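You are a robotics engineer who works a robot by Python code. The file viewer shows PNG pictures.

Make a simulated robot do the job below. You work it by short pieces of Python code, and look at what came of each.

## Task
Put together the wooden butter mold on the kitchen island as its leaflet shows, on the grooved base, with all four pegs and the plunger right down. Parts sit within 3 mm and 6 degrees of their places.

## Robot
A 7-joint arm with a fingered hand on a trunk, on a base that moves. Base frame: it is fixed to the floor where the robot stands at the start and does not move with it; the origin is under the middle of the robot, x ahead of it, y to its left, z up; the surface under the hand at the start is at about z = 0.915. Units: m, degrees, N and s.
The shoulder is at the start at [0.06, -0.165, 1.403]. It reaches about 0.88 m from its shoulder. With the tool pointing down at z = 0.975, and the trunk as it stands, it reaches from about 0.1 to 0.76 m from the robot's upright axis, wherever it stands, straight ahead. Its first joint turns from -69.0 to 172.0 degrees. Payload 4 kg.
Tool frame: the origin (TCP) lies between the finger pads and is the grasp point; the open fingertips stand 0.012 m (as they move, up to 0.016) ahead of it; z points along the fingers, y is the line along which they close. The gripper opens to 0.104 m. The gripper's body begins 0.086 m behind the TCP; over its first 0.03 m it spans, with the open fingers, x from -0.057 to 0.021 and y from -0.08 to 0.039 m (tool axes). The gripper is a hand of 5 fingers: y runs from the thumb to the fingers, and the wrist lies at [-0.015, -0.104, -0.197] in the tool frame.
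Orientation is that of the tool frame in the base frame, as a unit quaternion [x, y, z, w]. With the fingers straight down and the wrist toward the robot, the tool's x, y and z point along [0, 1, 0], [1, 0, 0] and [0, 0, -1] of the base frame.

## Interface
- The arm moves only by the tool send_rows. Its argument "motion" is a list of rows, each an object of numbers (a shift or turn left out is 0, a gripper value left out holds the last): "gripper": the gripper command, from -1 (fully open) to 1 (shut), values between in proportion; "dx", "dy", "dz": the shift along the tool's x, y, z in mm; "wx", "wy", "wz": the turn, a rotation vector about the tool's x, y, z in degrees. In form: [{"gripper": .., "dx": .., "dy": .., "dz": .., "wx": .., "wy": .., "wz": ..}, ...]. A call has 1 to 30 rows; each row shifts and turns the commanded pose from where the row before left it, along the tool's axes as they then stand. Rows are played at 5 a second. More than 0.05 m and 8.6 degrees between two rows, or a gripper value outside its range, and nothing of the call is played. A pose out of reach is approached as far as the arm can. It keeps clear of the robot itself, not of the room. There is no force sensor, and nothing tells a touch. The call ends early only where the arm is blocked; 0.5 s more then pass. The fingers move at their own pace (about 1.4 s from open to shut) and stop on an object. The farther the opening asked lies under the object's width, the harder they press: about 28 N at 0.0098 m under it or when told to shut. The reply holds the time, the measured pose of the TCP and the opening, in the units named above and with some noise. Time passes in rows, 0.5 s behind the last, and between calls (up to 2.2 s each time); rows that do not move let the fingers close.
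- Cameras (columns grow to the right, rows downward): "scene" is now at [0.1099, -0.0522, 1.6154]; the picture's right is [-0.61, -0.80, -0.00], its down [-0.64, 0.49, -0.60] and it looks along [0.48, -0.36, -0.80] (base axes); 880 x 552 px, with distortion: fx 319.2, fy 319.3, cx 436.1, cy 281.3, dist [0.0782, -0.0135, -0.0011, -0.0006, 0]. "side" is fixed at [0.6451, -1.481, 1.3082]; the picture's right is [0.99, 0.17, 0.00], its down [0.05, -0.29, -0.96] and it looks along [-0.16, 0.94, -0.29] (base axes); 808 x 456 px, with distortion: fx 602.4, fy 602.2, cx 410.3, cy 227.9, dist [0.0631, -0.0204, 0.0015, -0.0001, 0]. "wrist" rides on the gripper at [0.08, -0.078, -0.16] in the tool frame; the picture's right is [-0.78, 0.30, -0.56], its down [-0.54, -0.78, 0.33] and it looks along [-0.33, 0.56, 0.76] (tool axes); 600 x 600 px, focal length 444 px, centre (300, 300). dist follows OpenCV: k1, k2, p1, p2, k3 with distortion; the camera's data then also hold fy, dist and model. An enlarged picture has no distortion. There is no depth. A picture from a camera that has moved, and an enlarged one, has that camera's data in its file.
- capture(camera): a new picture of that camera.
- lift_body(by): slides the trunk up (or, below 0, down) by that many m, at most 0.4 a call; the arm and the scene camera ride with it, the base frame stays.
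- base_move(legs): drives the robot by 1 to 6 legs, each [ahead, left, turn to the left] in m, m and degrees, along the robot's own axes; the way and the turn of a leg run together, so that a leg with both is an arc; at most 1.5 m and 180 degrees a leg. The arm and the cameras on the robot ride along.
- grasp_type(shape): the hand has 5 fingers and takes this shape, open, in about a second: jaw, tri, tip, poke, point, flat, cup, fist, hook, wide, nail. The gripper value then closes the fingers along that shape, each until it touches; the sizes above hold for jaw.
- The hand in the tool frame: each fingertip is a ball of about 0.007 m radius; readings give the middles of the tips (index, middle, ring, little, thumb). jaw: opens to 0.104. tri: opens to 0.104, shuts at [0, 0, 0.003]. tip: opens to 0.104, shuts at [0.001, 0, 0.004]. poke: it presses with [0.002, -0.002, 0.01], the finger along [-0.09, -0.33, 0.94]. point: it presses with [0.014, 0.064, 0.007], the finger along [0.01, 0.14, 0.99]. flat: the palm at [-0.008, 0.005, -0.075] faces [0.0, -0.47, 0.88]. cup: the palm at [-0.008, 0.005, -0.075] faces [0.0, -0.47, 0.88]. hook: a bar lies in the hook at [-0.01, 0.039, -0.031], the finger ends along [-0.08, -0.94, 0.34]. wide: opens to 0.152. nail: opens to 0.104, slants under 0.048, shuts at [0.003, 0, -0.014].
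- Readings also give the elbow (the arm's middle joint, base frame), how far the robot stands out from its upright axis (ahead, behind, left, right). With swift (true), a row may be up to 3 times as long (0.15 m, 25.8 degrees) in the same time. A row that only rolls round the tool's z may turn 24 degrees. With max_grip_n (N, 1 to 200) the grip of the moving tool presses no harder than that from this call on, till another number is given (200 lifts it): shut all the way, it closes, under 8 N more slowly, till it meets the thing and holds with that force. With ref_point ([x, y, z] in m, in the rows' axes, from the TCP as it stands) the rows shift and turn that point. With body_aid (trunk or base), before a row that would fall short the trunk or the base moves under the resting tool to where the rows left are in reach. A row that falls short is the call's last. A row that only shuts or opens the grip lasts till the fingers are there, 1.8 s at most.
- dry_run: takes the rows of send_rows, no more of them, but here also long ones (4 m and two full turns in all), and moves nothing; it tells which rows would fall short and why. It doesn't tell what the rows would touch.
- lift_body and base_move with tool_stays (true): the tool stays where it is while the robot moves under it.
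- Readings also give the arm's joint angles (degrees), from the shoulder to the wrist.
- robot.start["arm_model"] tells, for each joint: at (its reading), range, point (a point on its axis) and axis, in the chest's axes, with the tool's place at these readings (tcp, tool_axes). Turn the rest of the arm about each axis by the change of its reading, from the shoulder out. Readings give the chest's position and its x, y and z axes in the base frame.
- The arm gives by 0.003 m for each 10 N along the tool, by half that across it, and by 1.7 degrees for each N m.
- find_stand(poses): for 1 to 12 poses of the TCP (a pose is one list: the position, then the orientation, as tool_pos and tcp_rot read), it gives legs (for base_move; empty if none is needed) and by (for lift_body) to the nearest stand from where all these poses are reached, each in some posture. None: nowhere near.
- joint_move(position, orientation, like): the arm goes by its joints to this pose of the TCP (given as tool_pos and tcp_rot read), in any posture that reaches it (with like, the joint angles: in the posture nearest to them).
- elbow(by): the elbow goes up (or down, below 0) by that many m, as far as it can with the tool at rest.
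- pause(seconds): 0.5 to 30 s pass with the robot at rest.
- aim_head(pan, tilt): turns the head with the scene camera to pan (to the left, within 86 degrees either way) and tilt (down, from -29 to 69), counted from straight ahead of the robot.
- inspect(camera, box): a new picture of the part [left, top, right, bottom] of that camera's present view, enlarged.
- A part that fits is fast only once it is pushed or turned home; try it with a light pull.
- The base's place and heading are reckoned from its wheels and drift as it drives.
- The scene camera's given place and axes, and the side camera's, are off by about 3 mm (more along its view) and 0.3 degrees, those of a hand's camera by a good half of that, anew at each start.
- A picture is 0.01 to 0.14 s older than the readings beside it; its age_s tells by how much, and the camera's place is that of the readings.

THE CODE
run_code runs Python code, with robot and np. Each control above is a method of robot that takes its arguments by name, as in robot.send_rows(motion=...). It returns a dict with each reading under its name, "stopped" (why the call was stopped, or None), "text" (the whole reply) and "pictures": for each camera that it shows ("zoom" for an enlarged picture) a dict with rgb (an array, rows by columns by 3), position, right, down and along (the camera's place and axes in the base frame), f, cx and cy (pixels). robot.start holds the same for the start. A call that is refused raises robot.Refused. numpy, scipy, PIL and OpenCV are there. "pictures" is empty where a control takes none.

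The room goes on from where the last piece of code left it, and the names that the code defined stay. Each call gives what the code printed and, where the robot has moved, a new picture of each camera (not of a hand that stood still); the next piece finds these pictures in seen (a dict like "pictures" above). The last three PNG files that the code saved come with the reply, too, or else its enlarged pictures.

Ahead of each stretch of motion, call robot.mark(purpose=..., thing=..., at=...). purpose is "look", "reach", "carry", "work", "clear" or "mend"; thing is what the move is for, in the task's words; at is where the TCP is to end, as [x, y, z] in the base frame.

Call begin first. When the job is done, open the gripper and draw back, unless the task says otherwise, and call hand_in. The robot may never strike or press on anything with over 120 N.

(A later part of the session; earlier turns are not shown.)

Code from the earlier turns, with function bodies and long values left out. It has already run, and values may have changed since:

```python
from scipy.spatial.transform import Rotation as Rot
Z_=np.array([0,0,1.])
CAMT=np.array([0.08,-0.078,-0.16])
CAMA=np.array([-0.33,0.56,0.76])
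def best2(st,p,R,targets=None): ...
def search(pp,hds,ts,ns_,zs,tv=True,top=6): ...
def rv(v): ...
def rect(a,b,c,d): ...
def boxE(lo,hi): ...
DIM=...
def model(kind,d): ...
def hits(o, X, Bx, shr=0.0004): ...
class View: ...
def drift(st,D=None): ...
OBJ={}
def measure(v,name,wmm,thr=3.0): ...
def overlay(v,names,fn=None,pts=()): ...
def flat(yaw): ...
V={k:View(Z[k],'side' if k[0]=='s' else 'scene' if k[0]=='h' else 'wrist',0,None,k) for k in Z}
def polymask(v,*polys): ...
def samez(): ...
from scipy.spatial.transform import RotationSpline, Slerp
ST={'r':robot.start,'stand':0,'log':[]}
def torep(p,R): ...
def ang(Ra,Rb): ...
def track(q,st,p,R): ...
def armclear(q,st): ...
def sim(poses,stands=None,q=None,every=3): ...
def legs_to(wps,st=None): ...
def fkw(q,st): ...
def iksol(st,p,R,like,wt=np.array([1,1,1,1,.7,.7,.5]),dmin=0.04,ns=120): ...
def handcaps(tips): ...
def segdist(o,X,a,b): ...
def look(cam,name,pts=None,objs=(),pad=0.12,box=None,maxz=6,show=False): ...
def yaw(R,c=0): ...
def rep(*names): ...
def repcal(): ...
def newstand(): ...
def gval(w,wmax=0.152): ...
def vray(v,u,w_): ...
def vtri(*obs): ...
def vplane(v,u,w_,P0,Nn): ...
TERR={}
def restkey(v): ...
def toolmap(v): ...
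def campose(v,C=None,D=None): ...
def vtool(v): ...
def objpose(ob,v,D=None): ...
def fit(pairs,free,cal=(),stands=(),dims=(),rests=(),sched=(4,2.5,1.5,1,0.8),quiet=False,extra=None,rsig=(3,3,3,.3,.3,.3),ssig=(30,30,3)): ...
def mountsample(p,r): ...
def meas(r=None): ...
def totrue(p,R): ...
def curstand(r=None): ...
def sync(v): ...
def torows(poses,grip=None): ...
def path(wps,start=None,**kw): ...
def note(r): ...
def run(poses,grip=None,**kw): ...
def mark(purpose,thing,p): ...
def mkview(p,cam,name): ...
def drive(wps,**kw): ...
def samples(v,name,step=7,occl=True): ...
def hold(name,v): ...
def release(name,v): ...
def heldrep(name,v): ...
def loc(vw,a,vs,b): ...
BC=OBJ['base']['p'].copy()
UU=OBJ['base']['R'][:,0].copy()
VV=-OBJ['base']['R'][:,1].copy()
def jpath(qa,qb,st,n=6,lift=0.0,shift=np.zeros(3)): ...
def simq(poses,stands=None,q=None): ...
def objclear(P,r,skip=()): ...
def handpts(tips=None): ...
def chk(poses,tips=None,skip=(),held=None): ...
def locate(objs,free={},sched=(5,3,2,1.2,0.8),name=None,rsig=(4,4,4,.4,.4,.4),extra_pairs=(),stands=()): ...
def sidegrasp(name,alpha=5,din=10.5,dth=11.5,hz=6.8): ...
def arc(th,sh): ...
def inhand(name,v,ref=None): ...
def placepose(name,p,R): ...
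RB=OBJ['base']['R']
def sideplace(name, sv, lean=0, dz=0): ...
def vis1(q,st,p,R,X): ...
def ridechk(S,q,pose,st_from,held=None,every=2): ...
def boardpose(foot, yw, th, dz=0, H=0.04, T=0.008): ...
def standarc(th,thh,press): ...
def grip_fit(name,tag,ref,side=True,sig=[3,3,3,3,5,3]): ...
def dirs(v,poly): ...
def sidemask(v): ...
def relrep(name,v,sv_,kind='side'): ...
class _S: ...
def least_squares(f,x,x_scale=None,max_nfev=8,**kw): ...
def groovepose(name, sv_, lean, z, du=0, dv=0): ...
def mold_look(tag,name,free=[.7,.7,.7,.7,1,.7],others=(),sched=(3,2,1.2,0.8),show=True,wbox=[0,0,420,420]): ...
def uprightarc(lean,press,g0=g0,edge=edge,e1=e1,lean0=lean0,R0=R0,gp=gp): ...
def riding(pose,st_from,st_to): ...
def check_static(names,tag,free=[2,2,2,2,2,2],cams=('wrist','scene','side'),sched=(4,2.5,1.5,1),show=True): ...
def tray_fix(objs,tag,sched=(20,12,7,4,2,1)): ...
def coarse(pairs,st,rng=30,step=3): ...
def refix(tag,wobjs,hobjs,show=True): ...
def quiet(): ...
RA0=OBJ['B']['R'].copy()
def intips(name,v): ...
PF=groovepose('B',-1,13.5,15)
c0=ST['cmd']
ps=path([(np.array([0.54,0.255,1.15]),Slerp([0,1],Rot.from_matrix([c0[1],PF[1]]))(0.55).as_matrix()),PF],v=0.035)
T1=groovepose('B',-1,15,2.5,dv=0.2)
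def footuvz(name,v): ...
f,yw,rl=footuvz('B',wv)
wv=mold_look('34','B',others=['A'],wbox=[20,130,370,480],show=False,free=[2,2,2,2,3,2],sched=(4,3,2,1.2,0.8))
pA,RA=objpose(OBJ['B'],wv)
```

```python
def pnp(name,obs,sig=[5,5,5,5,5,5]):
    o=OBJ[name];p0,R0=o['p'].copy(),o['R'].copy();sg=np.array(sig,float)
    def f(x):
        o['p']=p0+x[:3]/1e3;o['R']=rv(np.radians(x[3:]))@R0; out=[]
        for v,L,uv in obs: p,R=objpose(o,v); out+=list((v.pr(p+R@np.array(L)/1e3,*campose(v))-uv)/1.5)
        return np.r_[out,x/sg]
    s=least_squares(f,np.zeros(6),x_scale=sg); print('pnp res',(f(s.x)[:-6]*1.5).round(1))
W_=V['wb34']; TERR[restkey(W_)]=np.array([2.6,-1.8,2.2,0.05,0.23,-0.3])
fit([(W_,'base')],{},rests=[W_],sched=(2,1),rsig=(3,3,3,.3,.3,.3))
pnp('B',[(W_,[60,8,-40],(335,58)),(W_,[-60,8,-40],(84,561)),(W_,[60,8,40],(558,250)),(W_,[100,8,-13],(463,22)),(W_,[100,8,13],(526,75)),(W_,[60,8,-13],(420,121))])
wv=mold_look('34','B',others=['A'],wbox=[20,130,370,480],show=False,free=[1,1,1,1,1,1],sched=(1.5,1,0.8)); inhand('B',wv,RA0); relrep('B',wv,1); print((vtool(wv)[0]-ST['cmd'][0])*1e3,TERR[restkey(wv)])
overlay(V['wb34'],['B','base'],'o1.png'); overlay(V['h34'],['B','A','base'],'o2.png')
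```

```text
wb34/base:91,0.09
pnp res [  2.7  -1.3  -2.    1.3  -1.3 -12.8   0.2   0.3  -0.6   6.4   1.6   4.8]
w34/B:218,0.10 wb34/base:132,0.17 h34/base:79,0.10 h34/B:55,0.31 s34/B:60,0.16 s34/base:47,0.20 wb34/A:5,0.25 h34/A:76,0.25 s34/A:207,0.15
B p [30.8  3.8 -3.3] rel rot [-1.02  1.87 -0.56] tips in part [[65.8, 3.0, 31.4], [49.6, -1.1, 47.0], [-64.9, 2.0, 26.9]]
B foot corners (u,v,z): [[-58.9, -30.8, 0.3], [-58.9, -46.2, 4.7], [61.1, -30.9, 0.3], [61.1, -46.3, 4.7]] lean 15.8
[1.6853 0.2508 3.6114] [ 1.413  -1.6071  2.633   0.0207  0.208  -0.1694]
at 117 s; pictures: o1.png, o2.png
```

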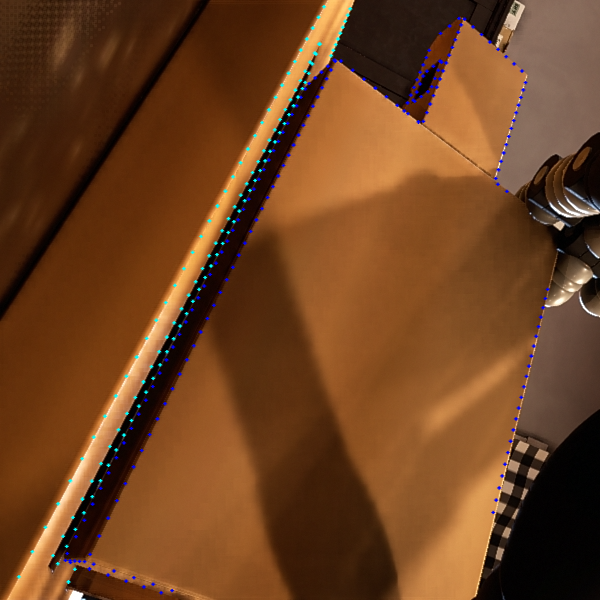

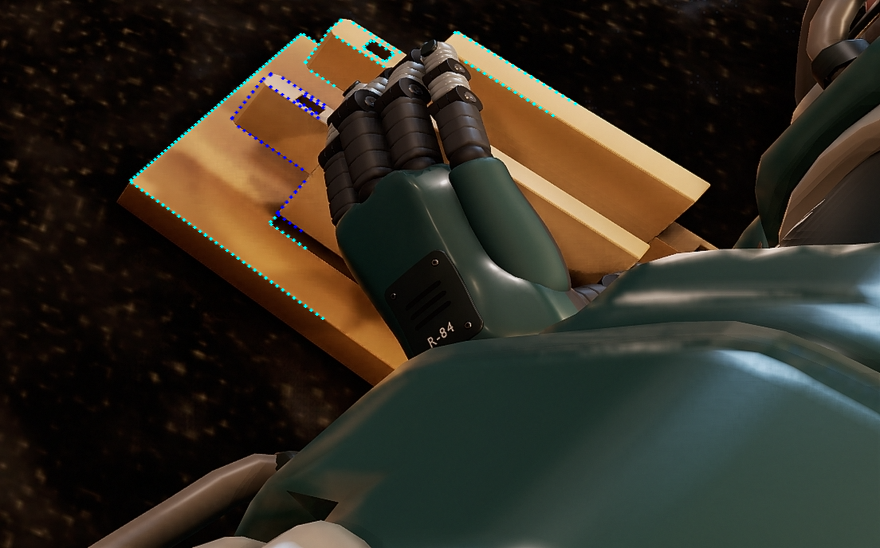

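```python
c33=vtool(V['w33']); ST['map']=toolmap(wv)
# the aim as it stands is kept; go back to the height of the last free pose
pa=c33[0]-0.0040*VV-0.0004*UU+[0,0,-0.0003]
mark('mend','side board',pa+[0,0,-0.004])
r=run([(ST['cmd'][0]+[0,0,0.004],c33[1]),(c33[0]+0.0005*VV,c33[1]),(pa,c33[1]),(pa+[0,0,-0.002],c33[1]),(pa+[0,0,-0.0038],c33[1])])
OBJ['B']['p']=np.array([32.3,3.5,-3.2])/1e3
wv=mold_look('35','B',others=['A'],wbox=[20,130,370,480],show=False,free=[1.5,1,1,1,1,1],sched=(2.5,1.5,1,0.8)); inhand('B',wv,RA0); relrep('B',wv,1); print((vtool(wv)[0]-ST['cmd'][0])*1e3)
overlay(V['wb35'],['B','base'],'o1.png')
```

```text
t 118.1 stop None tcp [0.6114 0.2651 1.0055] err mm [-0.3 -1.1  1.1] deg [-0.01 -0.31  0.26] w 0.116
   q [-11.2, 85.2, -83.0, 76.1, 141.9, 81.3, -72.1] arm 0.070 counter elbow [0.33  0.31  1.355] stand [-0.148  0.474 65.081  1.403]
w35/B:178,0.11 wb35/base:90,0.14 h35/base:74,0.09 h35/B:56,0.36 s35/B:58,0.18 s35/base:47,0.20 wb35/A:7,0.14 h35/A:79,0.28 s35/A:207,0.17
B p [33.5  3.4 -2.6] rel rot [-0.8   1.13  0.27] tips in part [[66.0, 3.3, 30.6], [50.6, -0.3, 49.1], [-65.0, 1.8, 26.5]]
B foot corners (u,v,z): [[-59.8, -36.6, -2.6], [-59.7, -52.0, 1.5], [60.2, -36.0, -1.1], [60.2, -51.4, 3.0]] lean 15.1
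[ 0.8078 -0.1591  0.739 ]
at 118 s; pictures: scene, wrist, side, o1.png
```

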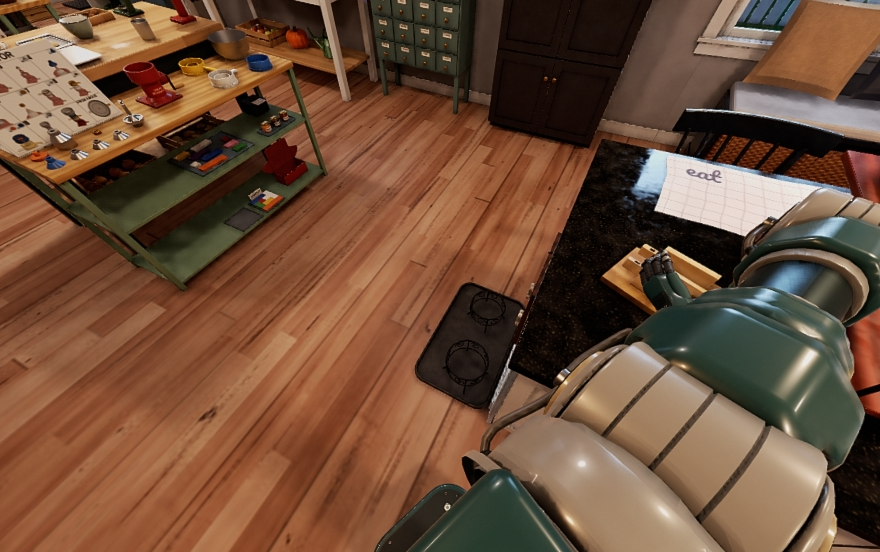

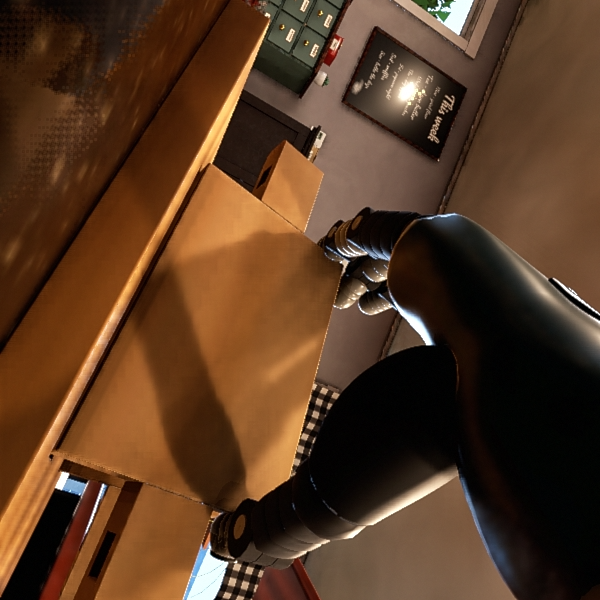

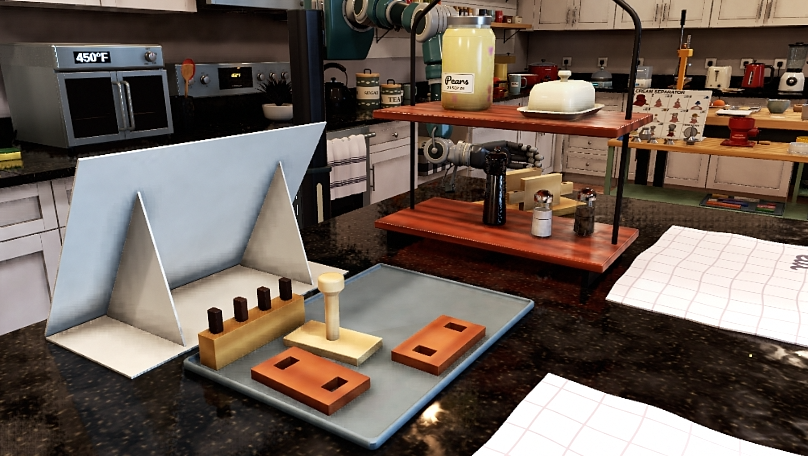

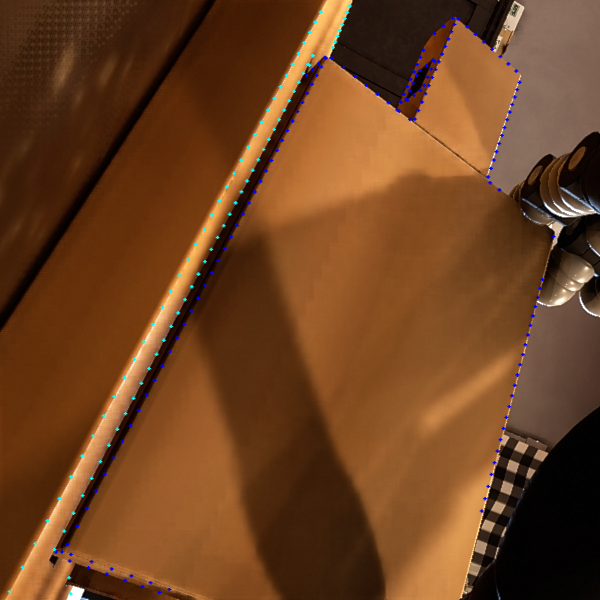

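```python
sync(wv); p0,R0=ST['cmd']; R1=rv(np.radians(0.6)*VV*np.sign(1))@R0
pA,RA=objpose(OBJ['B'],wv); print('roll now',np.degrees(np.arcsin(RA[2,0])),'after',np.degrees(np.arcsin((rv(np.radians(0.6)*VV)@RA)[2,0])))
if abs((rv(np.radians(0.6)*VV)@RA)[2,0])>abs(RA[2,0]): R1=rv(np.radians(-0.6)*VV)@R0
tipsT=np.array(ST['r']['fingertips']); gp=(tipsT[0]+tipsT[4])/2; g0=p0+R0@gp
edge=pA+RA@np.array([0,-0.008,-0.04]); lean0=np.degrees(np.arcsin(RA[:,2]@VV))
e1=edge+(-0.0321-(edge-BC)@VV)*VV; e1[2]=BC[2]-0.005
def up(lean,press): return e1+rv(np.radians(lean-lean0)*UU)@(g0-edge)-[0,0,press]-R1@gp,R1
ps=[(p0+0.0025*VV+[0,0,-0.0003],R0),up(lean0,-0.0022),up(lean0,-0.0005),up(lean0,0.001),up(lean0,0.0015)]
mark('carry','side board',up(0,0)[0])
r=run(ps,max_grip_n=9)
wv=mold_look('36','B',others=['A'],wbox=[20,130,370,480],show=False,free=[1.5,1,1,1,1,1],sched=(2.5,1.5,1,0.8)); relrep('B',wv,1); f,yw,rl=footuvz('B',wv)
if f[2]<-3.8:
    ps=[up(l,0.0018) for l in np.linspace(lean0,0,8)[1:]]; r=run(ps)
    OBJ['B']['R']=R1.T@rv(np.radians(-lean0)*UU)@R1@R0.T@RA; OBJ['B']['p']=gp+R1.T@rv(np.radians(-lean0)*UU)@(pA-g0)
    wv=mold_look('37','B',others=['A'],free=[3,2,3,2,6,2],wbox=[20,130,370,480],show=False,sched=(4,3,2,1)); inhand('B',wv,RA0); relrep('B',wv,1)
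    overlay(V['h37'],['A','B','base'],'o1.png')
```

```text
sync [0.6125 0.266  1.0051] terr [ 2.54 -0.72  2.28  0.14  0.25 -0.09]
roll now 0.7219134020746328 after 1.3219049132389868
t 119.5 stop None tcp [0.6179 0.2686 1.0013] err mm [1.5 4.2 0.7] deg [0.15 0.02 0.22] w 0.118
   q [-11.0, 84.4, -82.8, 74.3, 141.6, 80.1, -72.2] arm 0.067 counter elbow [0.329 0.311 1.35 ] stand [-0.148  0.475 65.158  1.403]
w36/B:174,0.13 wb36/base:83,0.06 h36/base:75,0.06 h36/B:41,0.25 s36/B:62,0.27 s36/base:47,0.13 h36/A:76,0.27 s36/A:207,0.17
B foot corners (u,v,z): [[-57.8, -33.4, -4.1], [-57.6, -48.9, 0.1], [62.2, -32.0, -4.5], [62.4, -47.4, -0.3]] lean 15.2
t 121.4 stop None tcp [0.6026 0.2739 1.002 ] err mm [3.1 2.4 2.1] deg [ 0.26 -0.25  0.15] w 0.1186
   q [-11.3, 84.9, -82.6, 77.9, 142.0, 82.7, -73.9] arm 0.066 counter elbow [0.33  0.311 1.354] stand [-0.148  0.475 65.143  1.403]
w37/B:118,0.28 wb37/base:78,0.12 h37/base:70,0.09 h37/B:31,0.74 s37/B:38,0.39 s37/base:47,0.18 h37/A:86,0.26 s37/A:207,0.15
B p [34.1  0.2 -1. ] rel rot [  0.94 -18.18   3.45] tips in part [[67.8, -3.4, 31.0], [62.6, -10.8, 47.6], [-62.6, -9.1, 32.5]]
B foot corners (u,v,z): [[-59.1, -36.9, -8.2], [-58.0, -52.8, -9.3], [60.5, -29.4, -1.6], [61.6, -45.3, -2.7]] lean -4.2
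at 121 s; pictures: scene, wrist, side, o1.png
```

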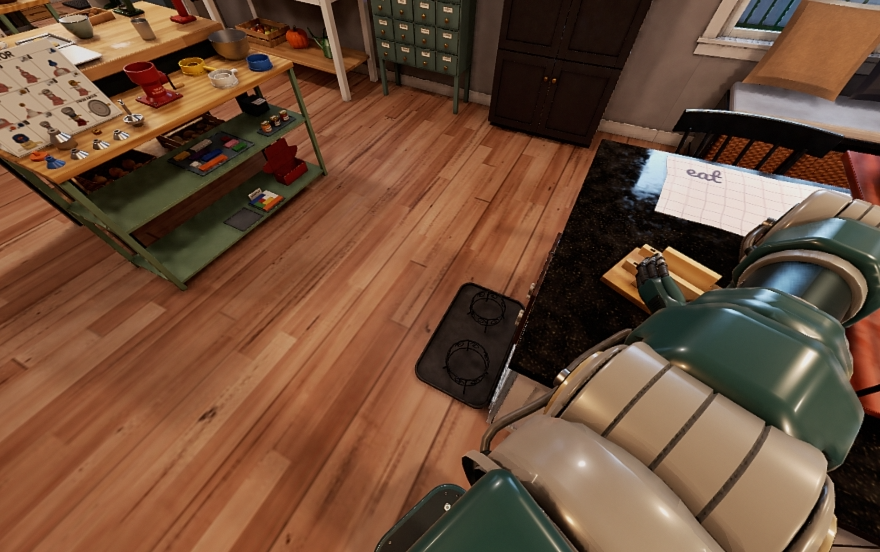

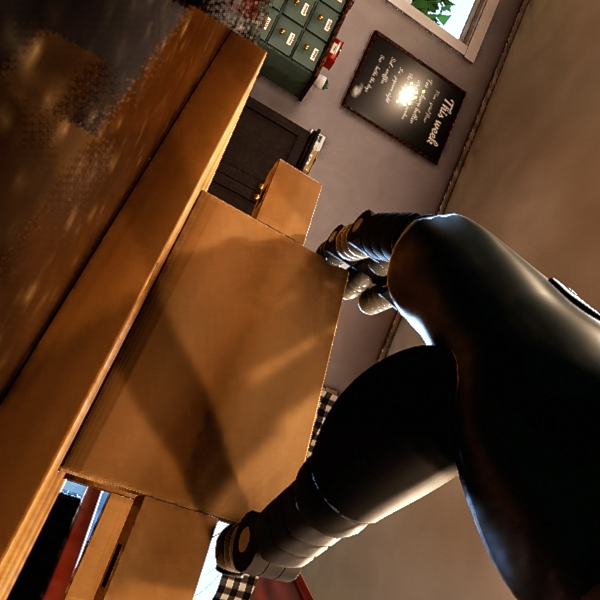

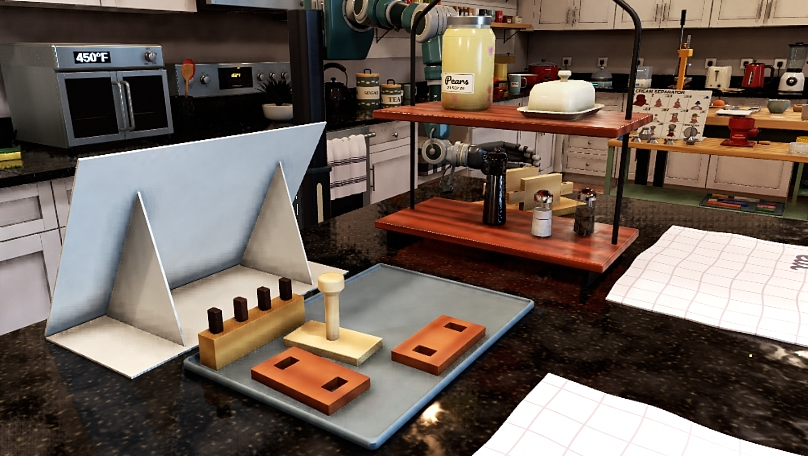

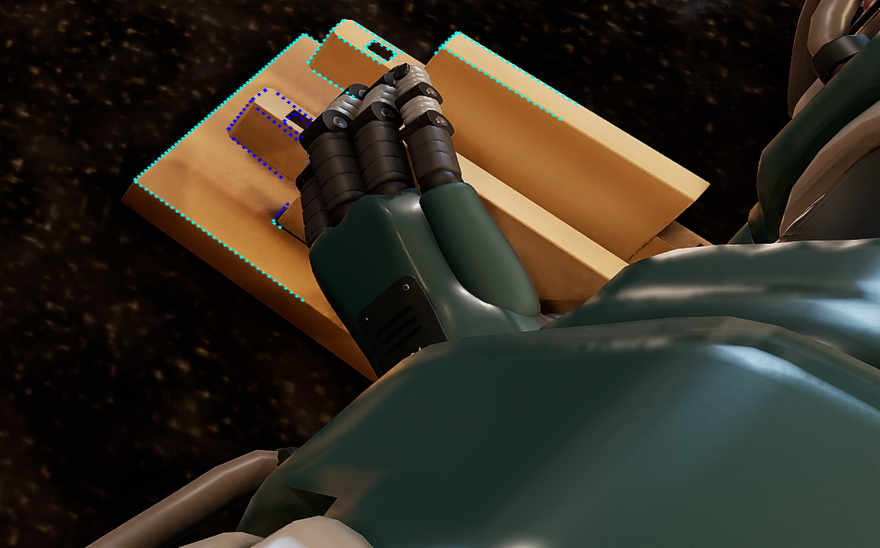

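```python
def score(prs,w=0.8):
    s=0;n=0
    for v,o in prs:
        I,S,uv,nr=samples(v,o); n+=len(I); m=measure(v,o,w)
        if m is None or not len(m['I']): continue
        ob=OBJ[o];E,_=model(ob['kind'],DIM);p,Ro=objpose(ob,v);X=p+(E[m['I'],0]+(E[m['I'],1]-E[m['I'],0])*m['S'][:,None])@Ro.T
        r=((v.pr(X,*campose(v))-m['m'])*m['nr']).sum(1)/m['ppm']; s+=(m['w']*np.exp(-(r/0.35)**2)).sum()
    return s/max(n,1)
def setworld(name,v,p,R):
    o=OBJ[name]
    if o.get('held'): tp,tR=vtool(v); o['p']=tR.T@(p-tp);o['R']=tR.T@R
    else: o['p'],o['R']=p,R
wv=V['w37']; prs=[(wv,'B'),(V['wb37'],'base'),(V['h37'],'B'),(V['h37'],'base'),(V['s37'],'B')]; res=[]
for lean in (-2,1,4,7):
  for dx in (0,1):
    TERR[restkey(wv)]=TERR[restkey(V['w36'])]+np.array([0,-1.5,0,0,0,0])*dx; fit([(V['wb37'],'base')],{},rests=[wv],sched=(2,1),quiet=True)
    Rr=rv(np.radians(lean)*UU); setworld('B',wv,BC-0.04*VV+[0,0,-0.005]+Rr@np.array([0,0,0.04]),Rr@RB)
    fit(prs,{'B':[1.5,1.5,1.5,1,3,1]},rests=[wv],sched=(2,1.2,0.8),quiet=True); res.append((score(prs),OBJ['B']['p'].copy(),OBJ['B']['R'].copy(),TERR[restkey(wv)].copy())); print(lean,round(res[-1][0],3),end=' '); relrep('B',wv,1)
b=max(res,key=lambda a:a[0]); OBJ['B']['p'],OBJ['B']['R'],TERR[restkey(wv)]=b[1:]; inhand('B',wv,RA0)
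overlay(V['h37'],['A','B','base'],'o1.png'); overlay(V['wb37'],['B','base'],'o2.png')
```

```text
-2 0.575 B foot corners (u,v,z): [[-60.7, -32.5, -2.4], [-60.7, -48.5, -2.6], [59.3, -32.0, -2.7], [59.3, -48.0, -2.9]] lean -0.8
-2 0.585 B foot corners (u,v,z): [[-60.7, -32.5, -2.3], [-60.7, -48.5, -2.6], [59.3, -32.1, -2.7], [59.3, -48.1, -2.9]] lean -0.8
1 0.498 B foot corners (u,v,z): [[-60.5, -32.1, -6.3], [-60.4, -48.1, -5.7], [59.5, -31.4, -5.7], [59.6, -47.4, -5.2]] lean 2.0
1 0.499 B foot corners (u,v,z): [[-60.5, -32.1, -6.3], [-60.4, -48.1, -5.7], [59.5, -31.4, -5.8], [59.6, -47.4, -5.2]] lean 2.0
4 0.492 B foot corners (u,v,z): [[-60.3, -30.7, -5.3], [-60.4, -46.7, -4.1], [59.7, -31.6, -5.3], [59.6, -47.6, -4.0]] lean 4.5
4 0.493 B foot corners (u,v,z): [[-60.3, -30.8, -5.4], [-60.4, -46.7, -4.1], [59.7, -31.6, -5.3], [59.6, -47.5, -4.1]] lean 4.4
7 0.514 B foot corners (u,v,z): [[-59.9, -29.3, -5.0], [-60.1, -45.2, -3.4], [60.1, -30.7, -4.3], [59.9, -46.6, -2.7]] lean 5.6
7 0.514 B foot corners (u,v,z): [[-59.9, -29.3, -5.0], [-60.1, -45.3, -3.5], [60.1, -30.7, -4.3], [59.9, -46.6, -2.7]] lean 5.6
B p [30.7  1.2  1.6] rel rot [ -1.89 -14.76   0.02] tips in part [[65.1, -2.0, 32.0], [58.5, -8.2, 48.6], [-65.3, -0.5, 26.3]]
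at 121 s; pictures: o1.png, o2.png
```

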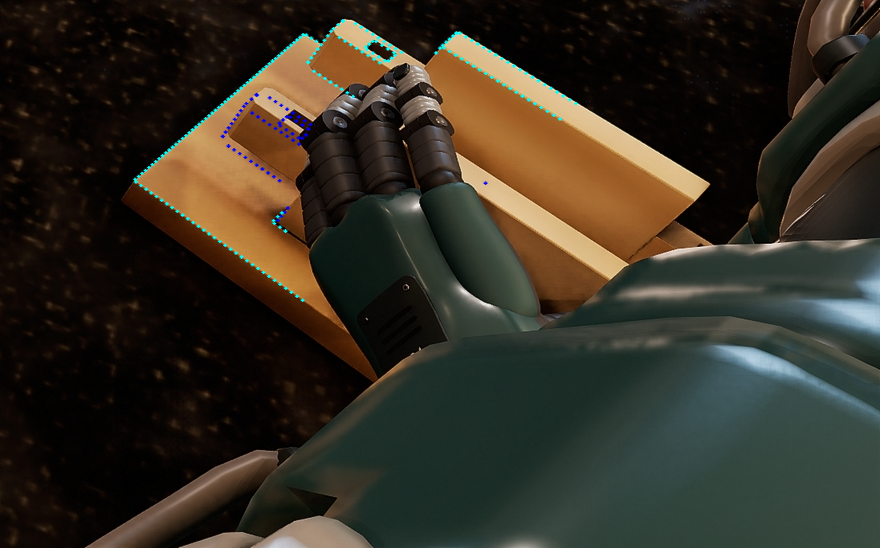

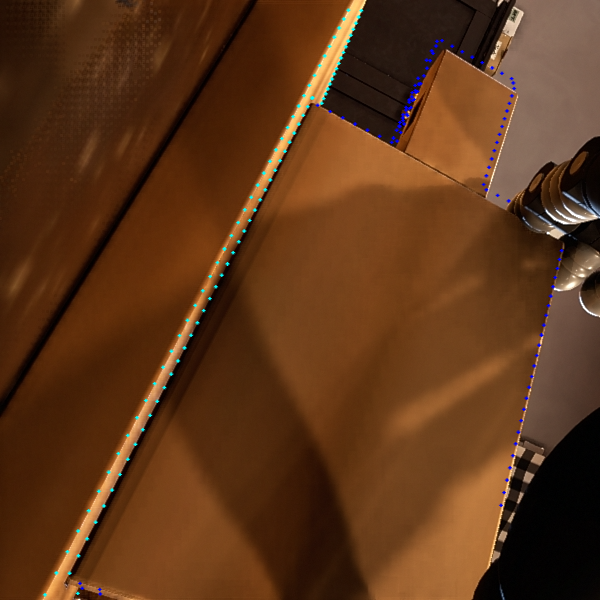

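```python
W_=V['wb37'];H_=V['h37']; wf=look('wrist','wf37')
Rr=rv(np.radians(5)*UU); setworld('B',wv,BC-0.04*VV+[0,0,-0.004]+Rr@np.array([0,0,0.04]),Rr@RB)
pnp('B',[(W_,[100,8,-13],(447,51)),(W_,[100,8,13],(516,95)),(W_,[60,8,-13],(397,146)),(W_,[60,8,13],(486,198)),(W_,[60,8,40],(563,240)),(wf,[-60,8,-13],(137,496)),(H_,[104,5.6,-13],(227,131)),(H_,[104,-5.6,13],(258,88))]); relrep('B',wv,1)
fit(prs,{'B':[1.5,1.5,1.5,1,2,1]},rests=[wv],sched=(1.5,1.0,0.8)); print(score(prs)); relrep('B',wv,1); inhand('B',wv,RA0); print(TERR[restkey(wv)])
overlay(V['h37'],['A','B','base'],'o1.png'); overlay(V['w37'],['B','base'],'o2.png'); overlay(V['s37'],['B','base'],'o3.png')
```

```text
pnp res [-3.8 -2.2  1.8 -0.4  3.6  3.9 -2.3 -1.5  1.   1.4  0.4 -3.3 -2.4  2.4  4.5  0.6]
B foot corners (u,v,z): [[-60.3, -31.4, -2.7], [-60.5, -47.4, -2.0], [59.6, -32.2, -1.7], [59.5, -48.2, -0.9]] lean 2.7
w37/B:132,0.24 wb37/base:100,0.11 h37/B:49,0.18 h37/base:71,0.09 s37/B:52,0.29
0.6592938122861502
B foot corners (u,v,z): [[-60.4, -32.2, -1.7], [-60.3, -48.2, -1.0], [59.6, -31.8, -0.8], [59.7, -47.8, -0.1]] lean 2.5
B p [28.6  1.3  4.1] rel rot [ -1.77 -11.39   0.57] tips in part [[65.6, 2.3, 29.6], [59.2, -2.8, 46.6], [-64.9, 3.9, 25.2]]
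[ 2.3742 -1.7481  2.1004  0.1401  0.2714 -0.1207]
at 121 s; pictures: o1.png, o2.png, o3.png
```

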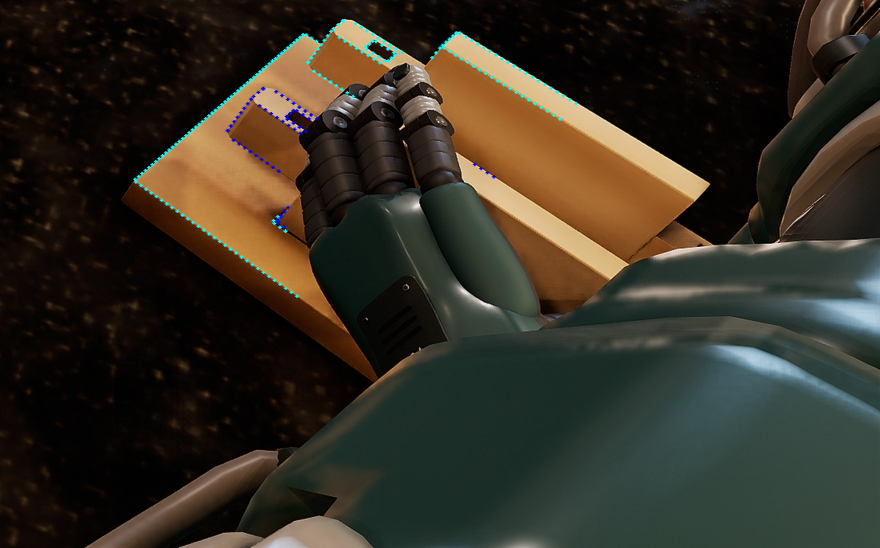

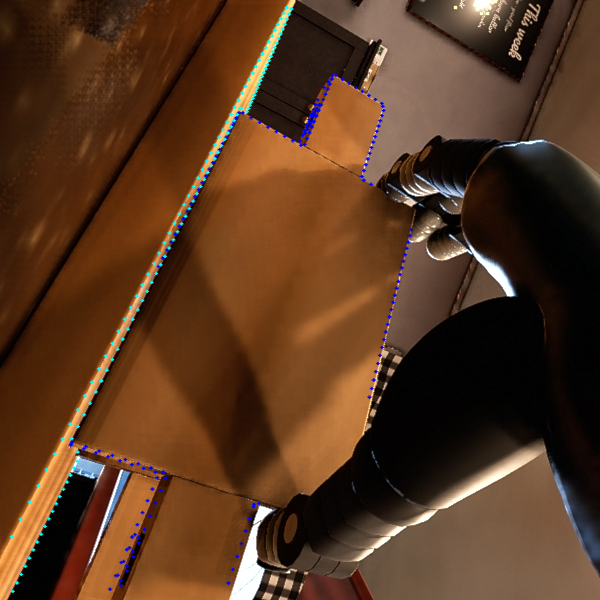

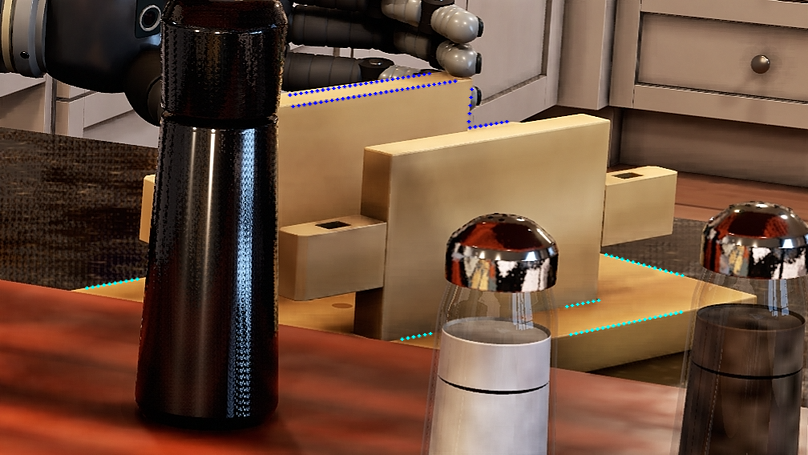

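```python
ST['map']=toolmap(wv); pT,RT=vtool(wv); pA,RA=objpose(OBJ['B'],wv); lip=pA+RA@np.array([0,0.008,-0.04])
Rr=rv(np.radians(5)*UU); p1=pT+[0,0,0.0035]; p2=lip+Rr@(p1-lip)+0.0008*VV
mark('mend','side board',p2)
r=run([(pT,RT),(p1,RT),((p1+p2)/2,rv(np.radians(2.5)*UU)@RT),(p2,Rr@RT)],max_grip_n=22)
OBJ['B']['p']=OBJ['B']['p']+[0.002,0,0]
def multi(name,prs,wv,inits,free=[1.5,1.5,1.5,1,2,1],sched=(2,1.2,0.8)):
    o=OBJ[name];p0,R0=o['p'].copy(),o['R'].copy();e0=TERR[restkey(wv)].copy();res=[]
    for d in inits:
        o['p']=p0+np.array(d[:3])/1e3;o['R']=rv(np.radians(d[3:]))@R0;TERR[restkey(wv)]=e0.copy()
        fit(prs,{name:free},rests=[wv],sched=sched,quiet=True,rsig=(5,5,5,.4,.4,.4)); res.append((score(prs),o['p'].copy(),o['R'].copy(),TERR[restkey(wv)].copy()))
    b=max(res,key=lambda a:a[0]); o['p'],o['R'],TERR[restkey(wv)]=b[1:]; print('scores',[round(float(a[0]),2) for a in res])
def mold_views(tag,name,wbox):
    wv=look('wrist','w'+tag,objs=[name]); wb=look('wrist','wb'+tag,box=wbox); hv=look('scene','h'+tag,objs=['base',name]); sv=sidemask(look('side','s'+tag,objs=[name,'base']))
    return wv,[(wv,name),(wb,'base'),(hv,'base'),(hv,name),(sv,name)]
wv,prs=mold_views('38','B',[0,100,400,500])
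multi('B',prs,wv,[[dx,0,dz,0,0,rz] for dx in (-1.5,1.5) for dz in (-1,1) for rz in (-0.7,0.7)]); relrep('B',wv,1); inhand('B',wv,RA0)
overlay(V['h38'],['A','B','base'],'o1.png'); overlay(V['w38'],['B','base'],'o2.png')
```

```text
t 123.4 stop None tcp [0.6094 0.2699 1.0028] err mm [ 0.6 -0.3 -1.3] deg [-0.09  0.25 -0.09] w 0.115
   q [-11.6, 88.0, -82.7, 79.5, 141.3, 77.5, -69.8] arm 0.085 counter elbow [0.333 0.312 1.371] stand [-0.148  0.475 65.022  1.402]
scores [0.75, 0.61, 0.71, 0.51, 0.63, 0.58, 0.62, 0.57]
B foot corners (u,v,z): [[-59.6, -34.5, -0.7], [-59.6, -50.1, 2.6], [60.4, -35.2, -2.3], [60.3, -50.9, 1.0]] lean 11.9
B p [29.9  3.1  4.1] rel rot [-2.14 -7.15 -0.66] tips in part [[65.1, 3.6, 29.8], [52.3, -1.9, 46.6], [-64.1, 5.0, 24.4]]
at 123 s; pictures: scene, wrist, side, o1.png, o2.png
```

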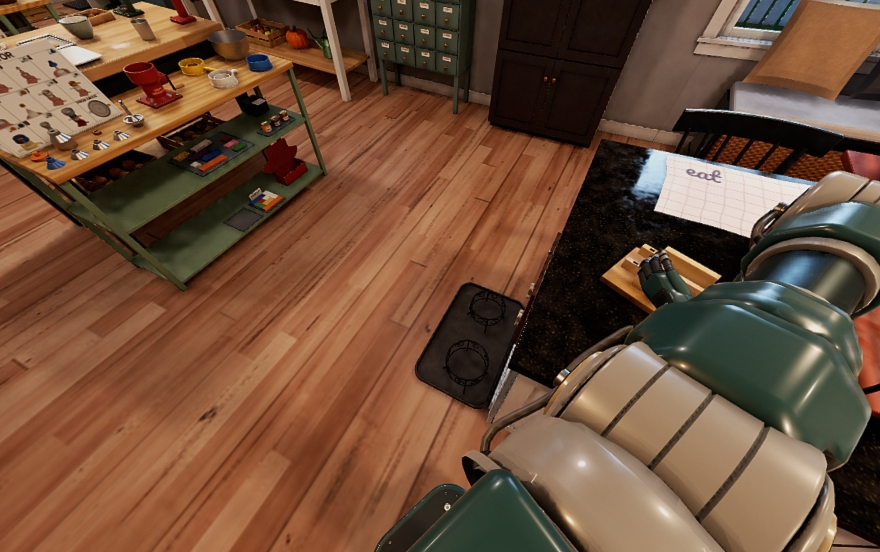

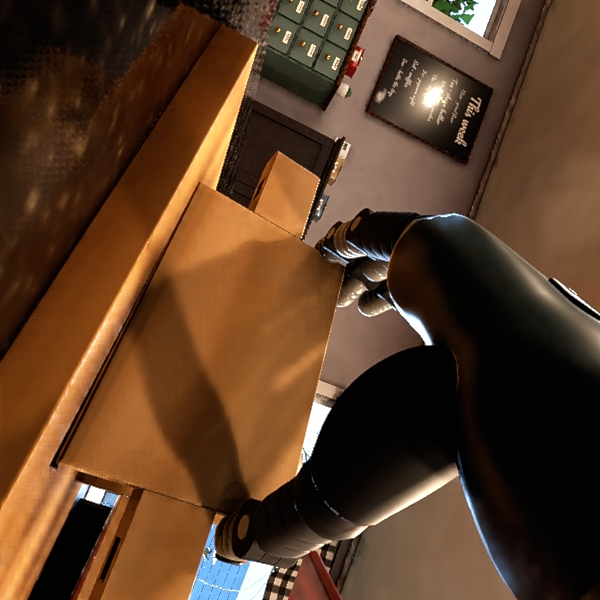

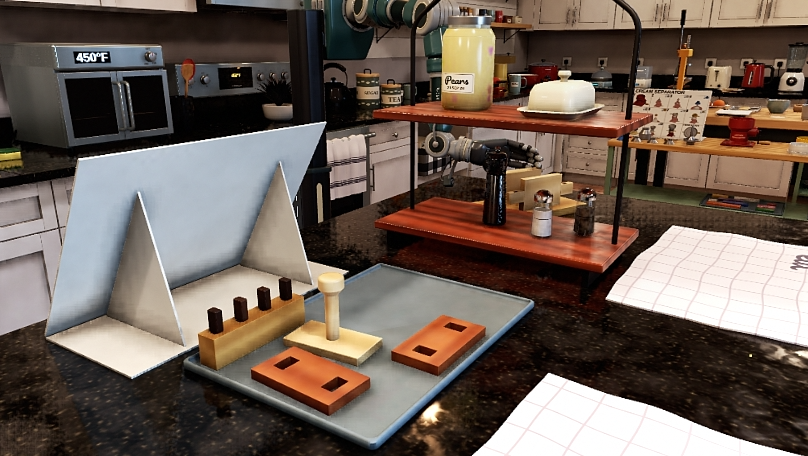

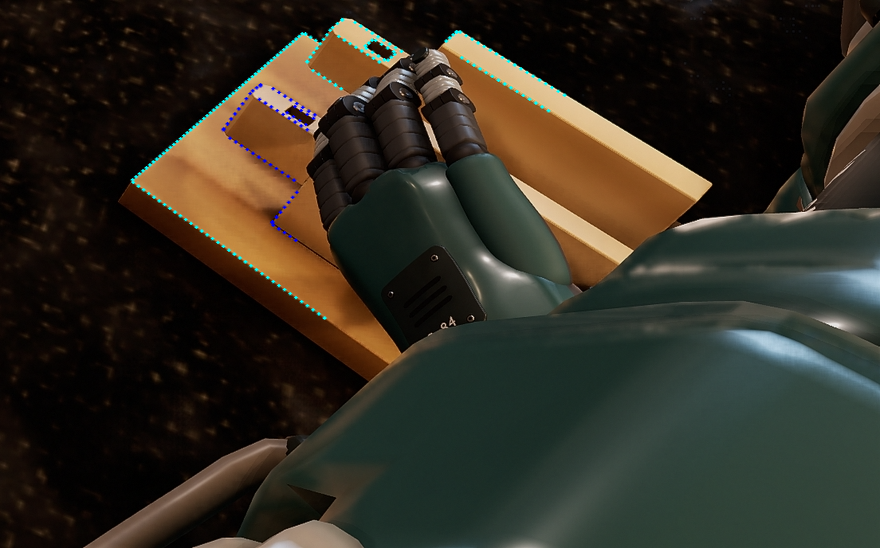

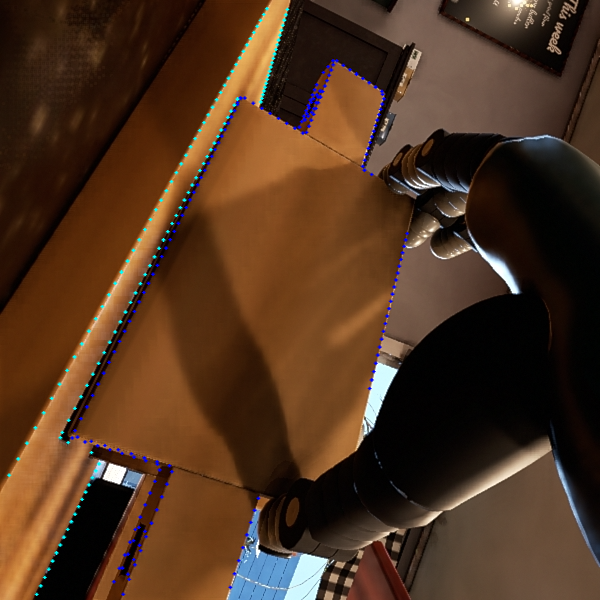

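```python
import inspect as _ins
wv,prs=mold_views('39','B',[0,0,420,420])
multi('B',prs,wv,[[0,0,0,0,0,0],[0,0,0,0,2,0],[0,0,0,0,-2,0],[1,0,1,0,0,0],[-1,0,-1,0,0,0]])
relrep('B',wv,1); print(intips('B',wv))
for v in (V['wb39'],V['h39'],V['s39']): overlay(v,['B','base','A'],v.name+'.png')
print(ST['r']['gripper_width'],ST['r']['joint angles'])
```

```text
scores [0.77, 0.77, 0.76, 0.72, 0.77]
B foot corners (u,v,z): [[-59.7, -34.9, -0.7], [-59.7, -50.6, 2.7], [60.3, -35.5, -2.3], [60.3, -51.1, 1.1]] lean 12.2
[[ 65.03     3.8056  29.7419]
 [-64.2104   5.0167  24.3781]]
0.115 [-11.6, 88.0, -82.7, 79.5, 141.3, 77.5, -69.8]
at 123 s; pictures: wb39.png, h39.png, s39.png
```

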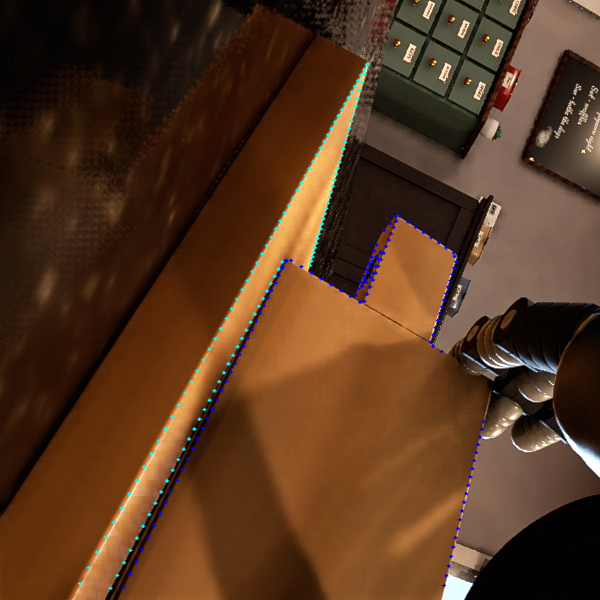

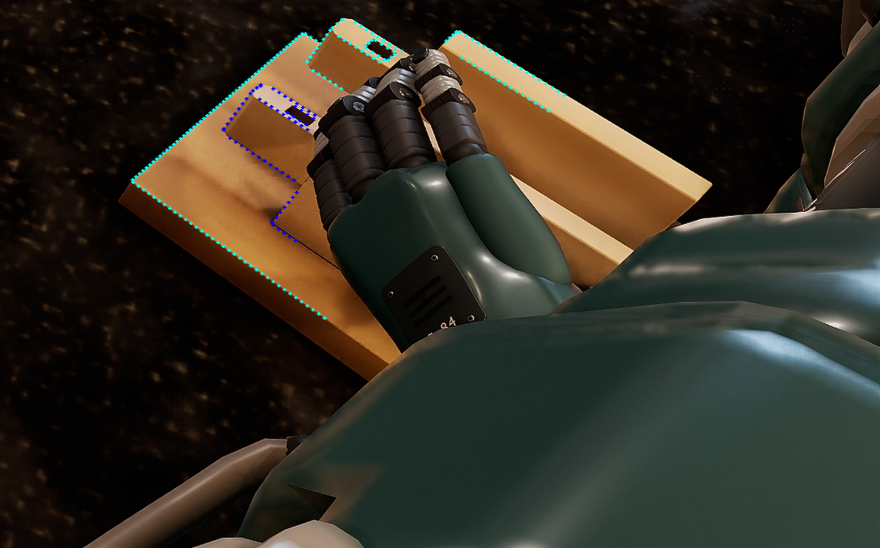

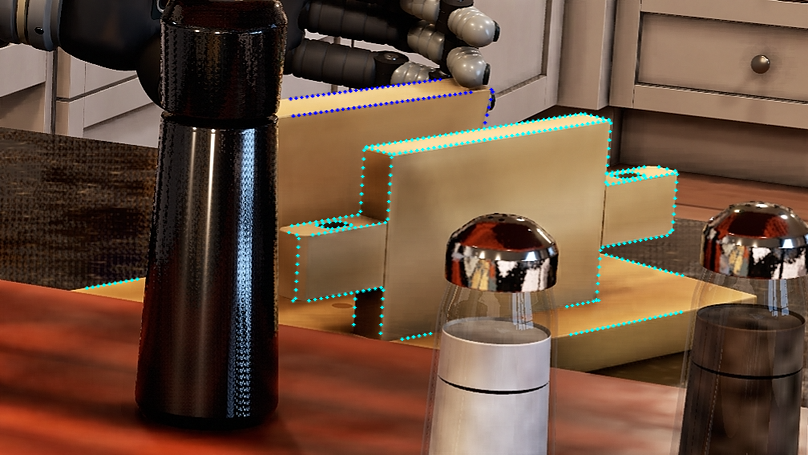

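```python
sync(wv)
print(CAMT,CAMA)
def camz(p,R): return (p+R@CAMT)[2]-0.915
print('now',camz(*ST['cmd']))
for lean in (12.2,9,8,7,6,4,0):
    p,R=groovepose('B',-1,lean,-5,0,0.7); print(lean,p.round(4),'camz %.4f'%camz(p,R),'ang',round(ang(R,ST['cmd'][1]),2)); chk([(p,R)],skip=('base',))
# what the camera height was on board A's seating
zs=[]
for l in ST['log']:
    R=Rot.from_quat(l['tcp_rot']).as_matrix(); zs.append((l['time_s'],round((np.array(l['tool_pos'])+R@CAMT)[2]-0.915,4)))
print(zs)
```

```text
sync [0.6083 0.2702 1.003 ] terr [ 1.22 -1.46  2.26  0.14  0.36 -0.33]
[ 0.08  -0.078 -0.16 ] [-0.33  0.56  0.76]
now 0.044692720140195985
12.2 [0.6107 0.2678 0.9995] camz 0.0403 ang 0.82
0:counter19
9 [0.6071 0.2693 0.9996] camz 0.0305 ang 3.29
0:counter8
8 [0.606  0.2698 0.9995] camz 0.0274 ang 4.26
0:counter5
7 [0.6048 0.2703 0.9995] camz 0.0243 ang 5.25
0:counter1
6 [0.6037 0.2707 0.9994] camz 0.0212 ang 6.24
0:counter-2
4 [0.6014 0.2717 0.9993] camz 0.0150 ang 8.22
0:counter-8
0 [0.5969 0.2736 0.9987] camz 0.0026 ang 12.21
0:counter-22
[(5.3, np.float64(0.4031)), (17.2, np.float64(0.4045)), (18.1, np.float64(0.4041)), (22.7, np.float64(0.1623)), (24.1, np.float64(0.126)), (25.9, np.float64(0.1284)), (27.4, np.float64(0.1786)), (30.5, np.float64(0.135)), (36.8, np.float64(0.2152)), (38.3, np.float64(0.1677)), (40.2, np.float64(0.167)), (42.9, np.float64(0.1375)), (46.2, np.float64(0.4055)), (48.8, np.float64(0.1933)), (51.8, np.float64(0.1644)), (54.7, np.float64(0.0861)), (57.2, np.float64(0.0479)), (58.3, np.float64(0.075)), (61.3, np.float64(0.0749)), (64.1, np.float64(0.3866)), (70.2, np.float64(0.3869)), (73.9, np.float64(0.0515)), (75.2, np.float64(0.0323)), (76.7, np.float64(0.0258)), (78.8, np.float64(0.0243)), (83.5, np.float64(0.4338)), (90.5, np.float64(0.434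)), (93.7, np.float64(0.1947)), (96.5, np.float64(0.1676)), (101.2, np.float64(0.1055)), (104.0, np.float64(0.3871)), (110.4, np.float64(0.3862)), (113.7, np.float64(0.048)), (114.9, np.float64(0.0319)), (116.6, np.float64(0.0268)), (118.1, np.float64(0.0277)), (119.5, np.float64(0.0242)), (121.4, np.float64(0.0239)), (123.4, np.float64(0.0412))]
at 123 s; pictures: none, as the robot has not moved
```

```python
w1=groovepose('B',-1,8.5,-1.4,0,1.3); w2=groovepose('B',-1,7.8,-5.2,0,1.2)
mid=((ST['cmd'][0]+w1[0])/2,(Rot.from_matrix(ST['cmd'][1])*Rot.from_rotvec(0.5*Rot.from_matrix(ST['cmd'][1].T@w1[1]).as_rotvec())).as_matrix())
w15=groovepose('B',-1,8.1,-3.4,0,1.3)
mark('carry','side board',w2[0])
r=run([mid,w1,w15,w2])
wv,prs=mold_views('40','B',[0,0,420,420])
multi('B',prs,wv,[[0,0,0,0,0,0],[0,0,0,0,2,0],[0,0,0,0,-2,0],[1,0,1,0,0,0],[-1,0,-1,0,0,0]])
relrep('B',wv,1); print(intips('B',wv))
for v in (V['wb40'],V['h40'],V['s40']): overlay(v,['B','base','A'],v.name+'.png')
```

```text
t 124.6 stop None tcp [0.6065 0.2704 1.0018] err mm [0.3 0.7 2.5] deg [-0.05  0.06  0.05] w 0.1146
   q [-11.4, 84.9, -82.3, 76.8, 141.9, 81.5, -72.4] arm 0.068 counter elbow [0.329 0.31  1.354] stand [-0.148  0.475 65.022  1.403]
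scores [0.69, 0.68, 0.69, 0.63, 0.7]
B foot corners (u,v,z): [[-59.5, -33.6, -2.6], [-59.5, -49.4, 0.0], [60.5, -33.7, -2.6], [60.5, -49.5, 0.1]] lean 9.5
[[ 64.6428   3.2071  30.4274]
 [-64.4449   2.0373  26.0787]]
at 125 s; pictures: scene, wrist, side, wb40.png, h40.png, s40.png
```

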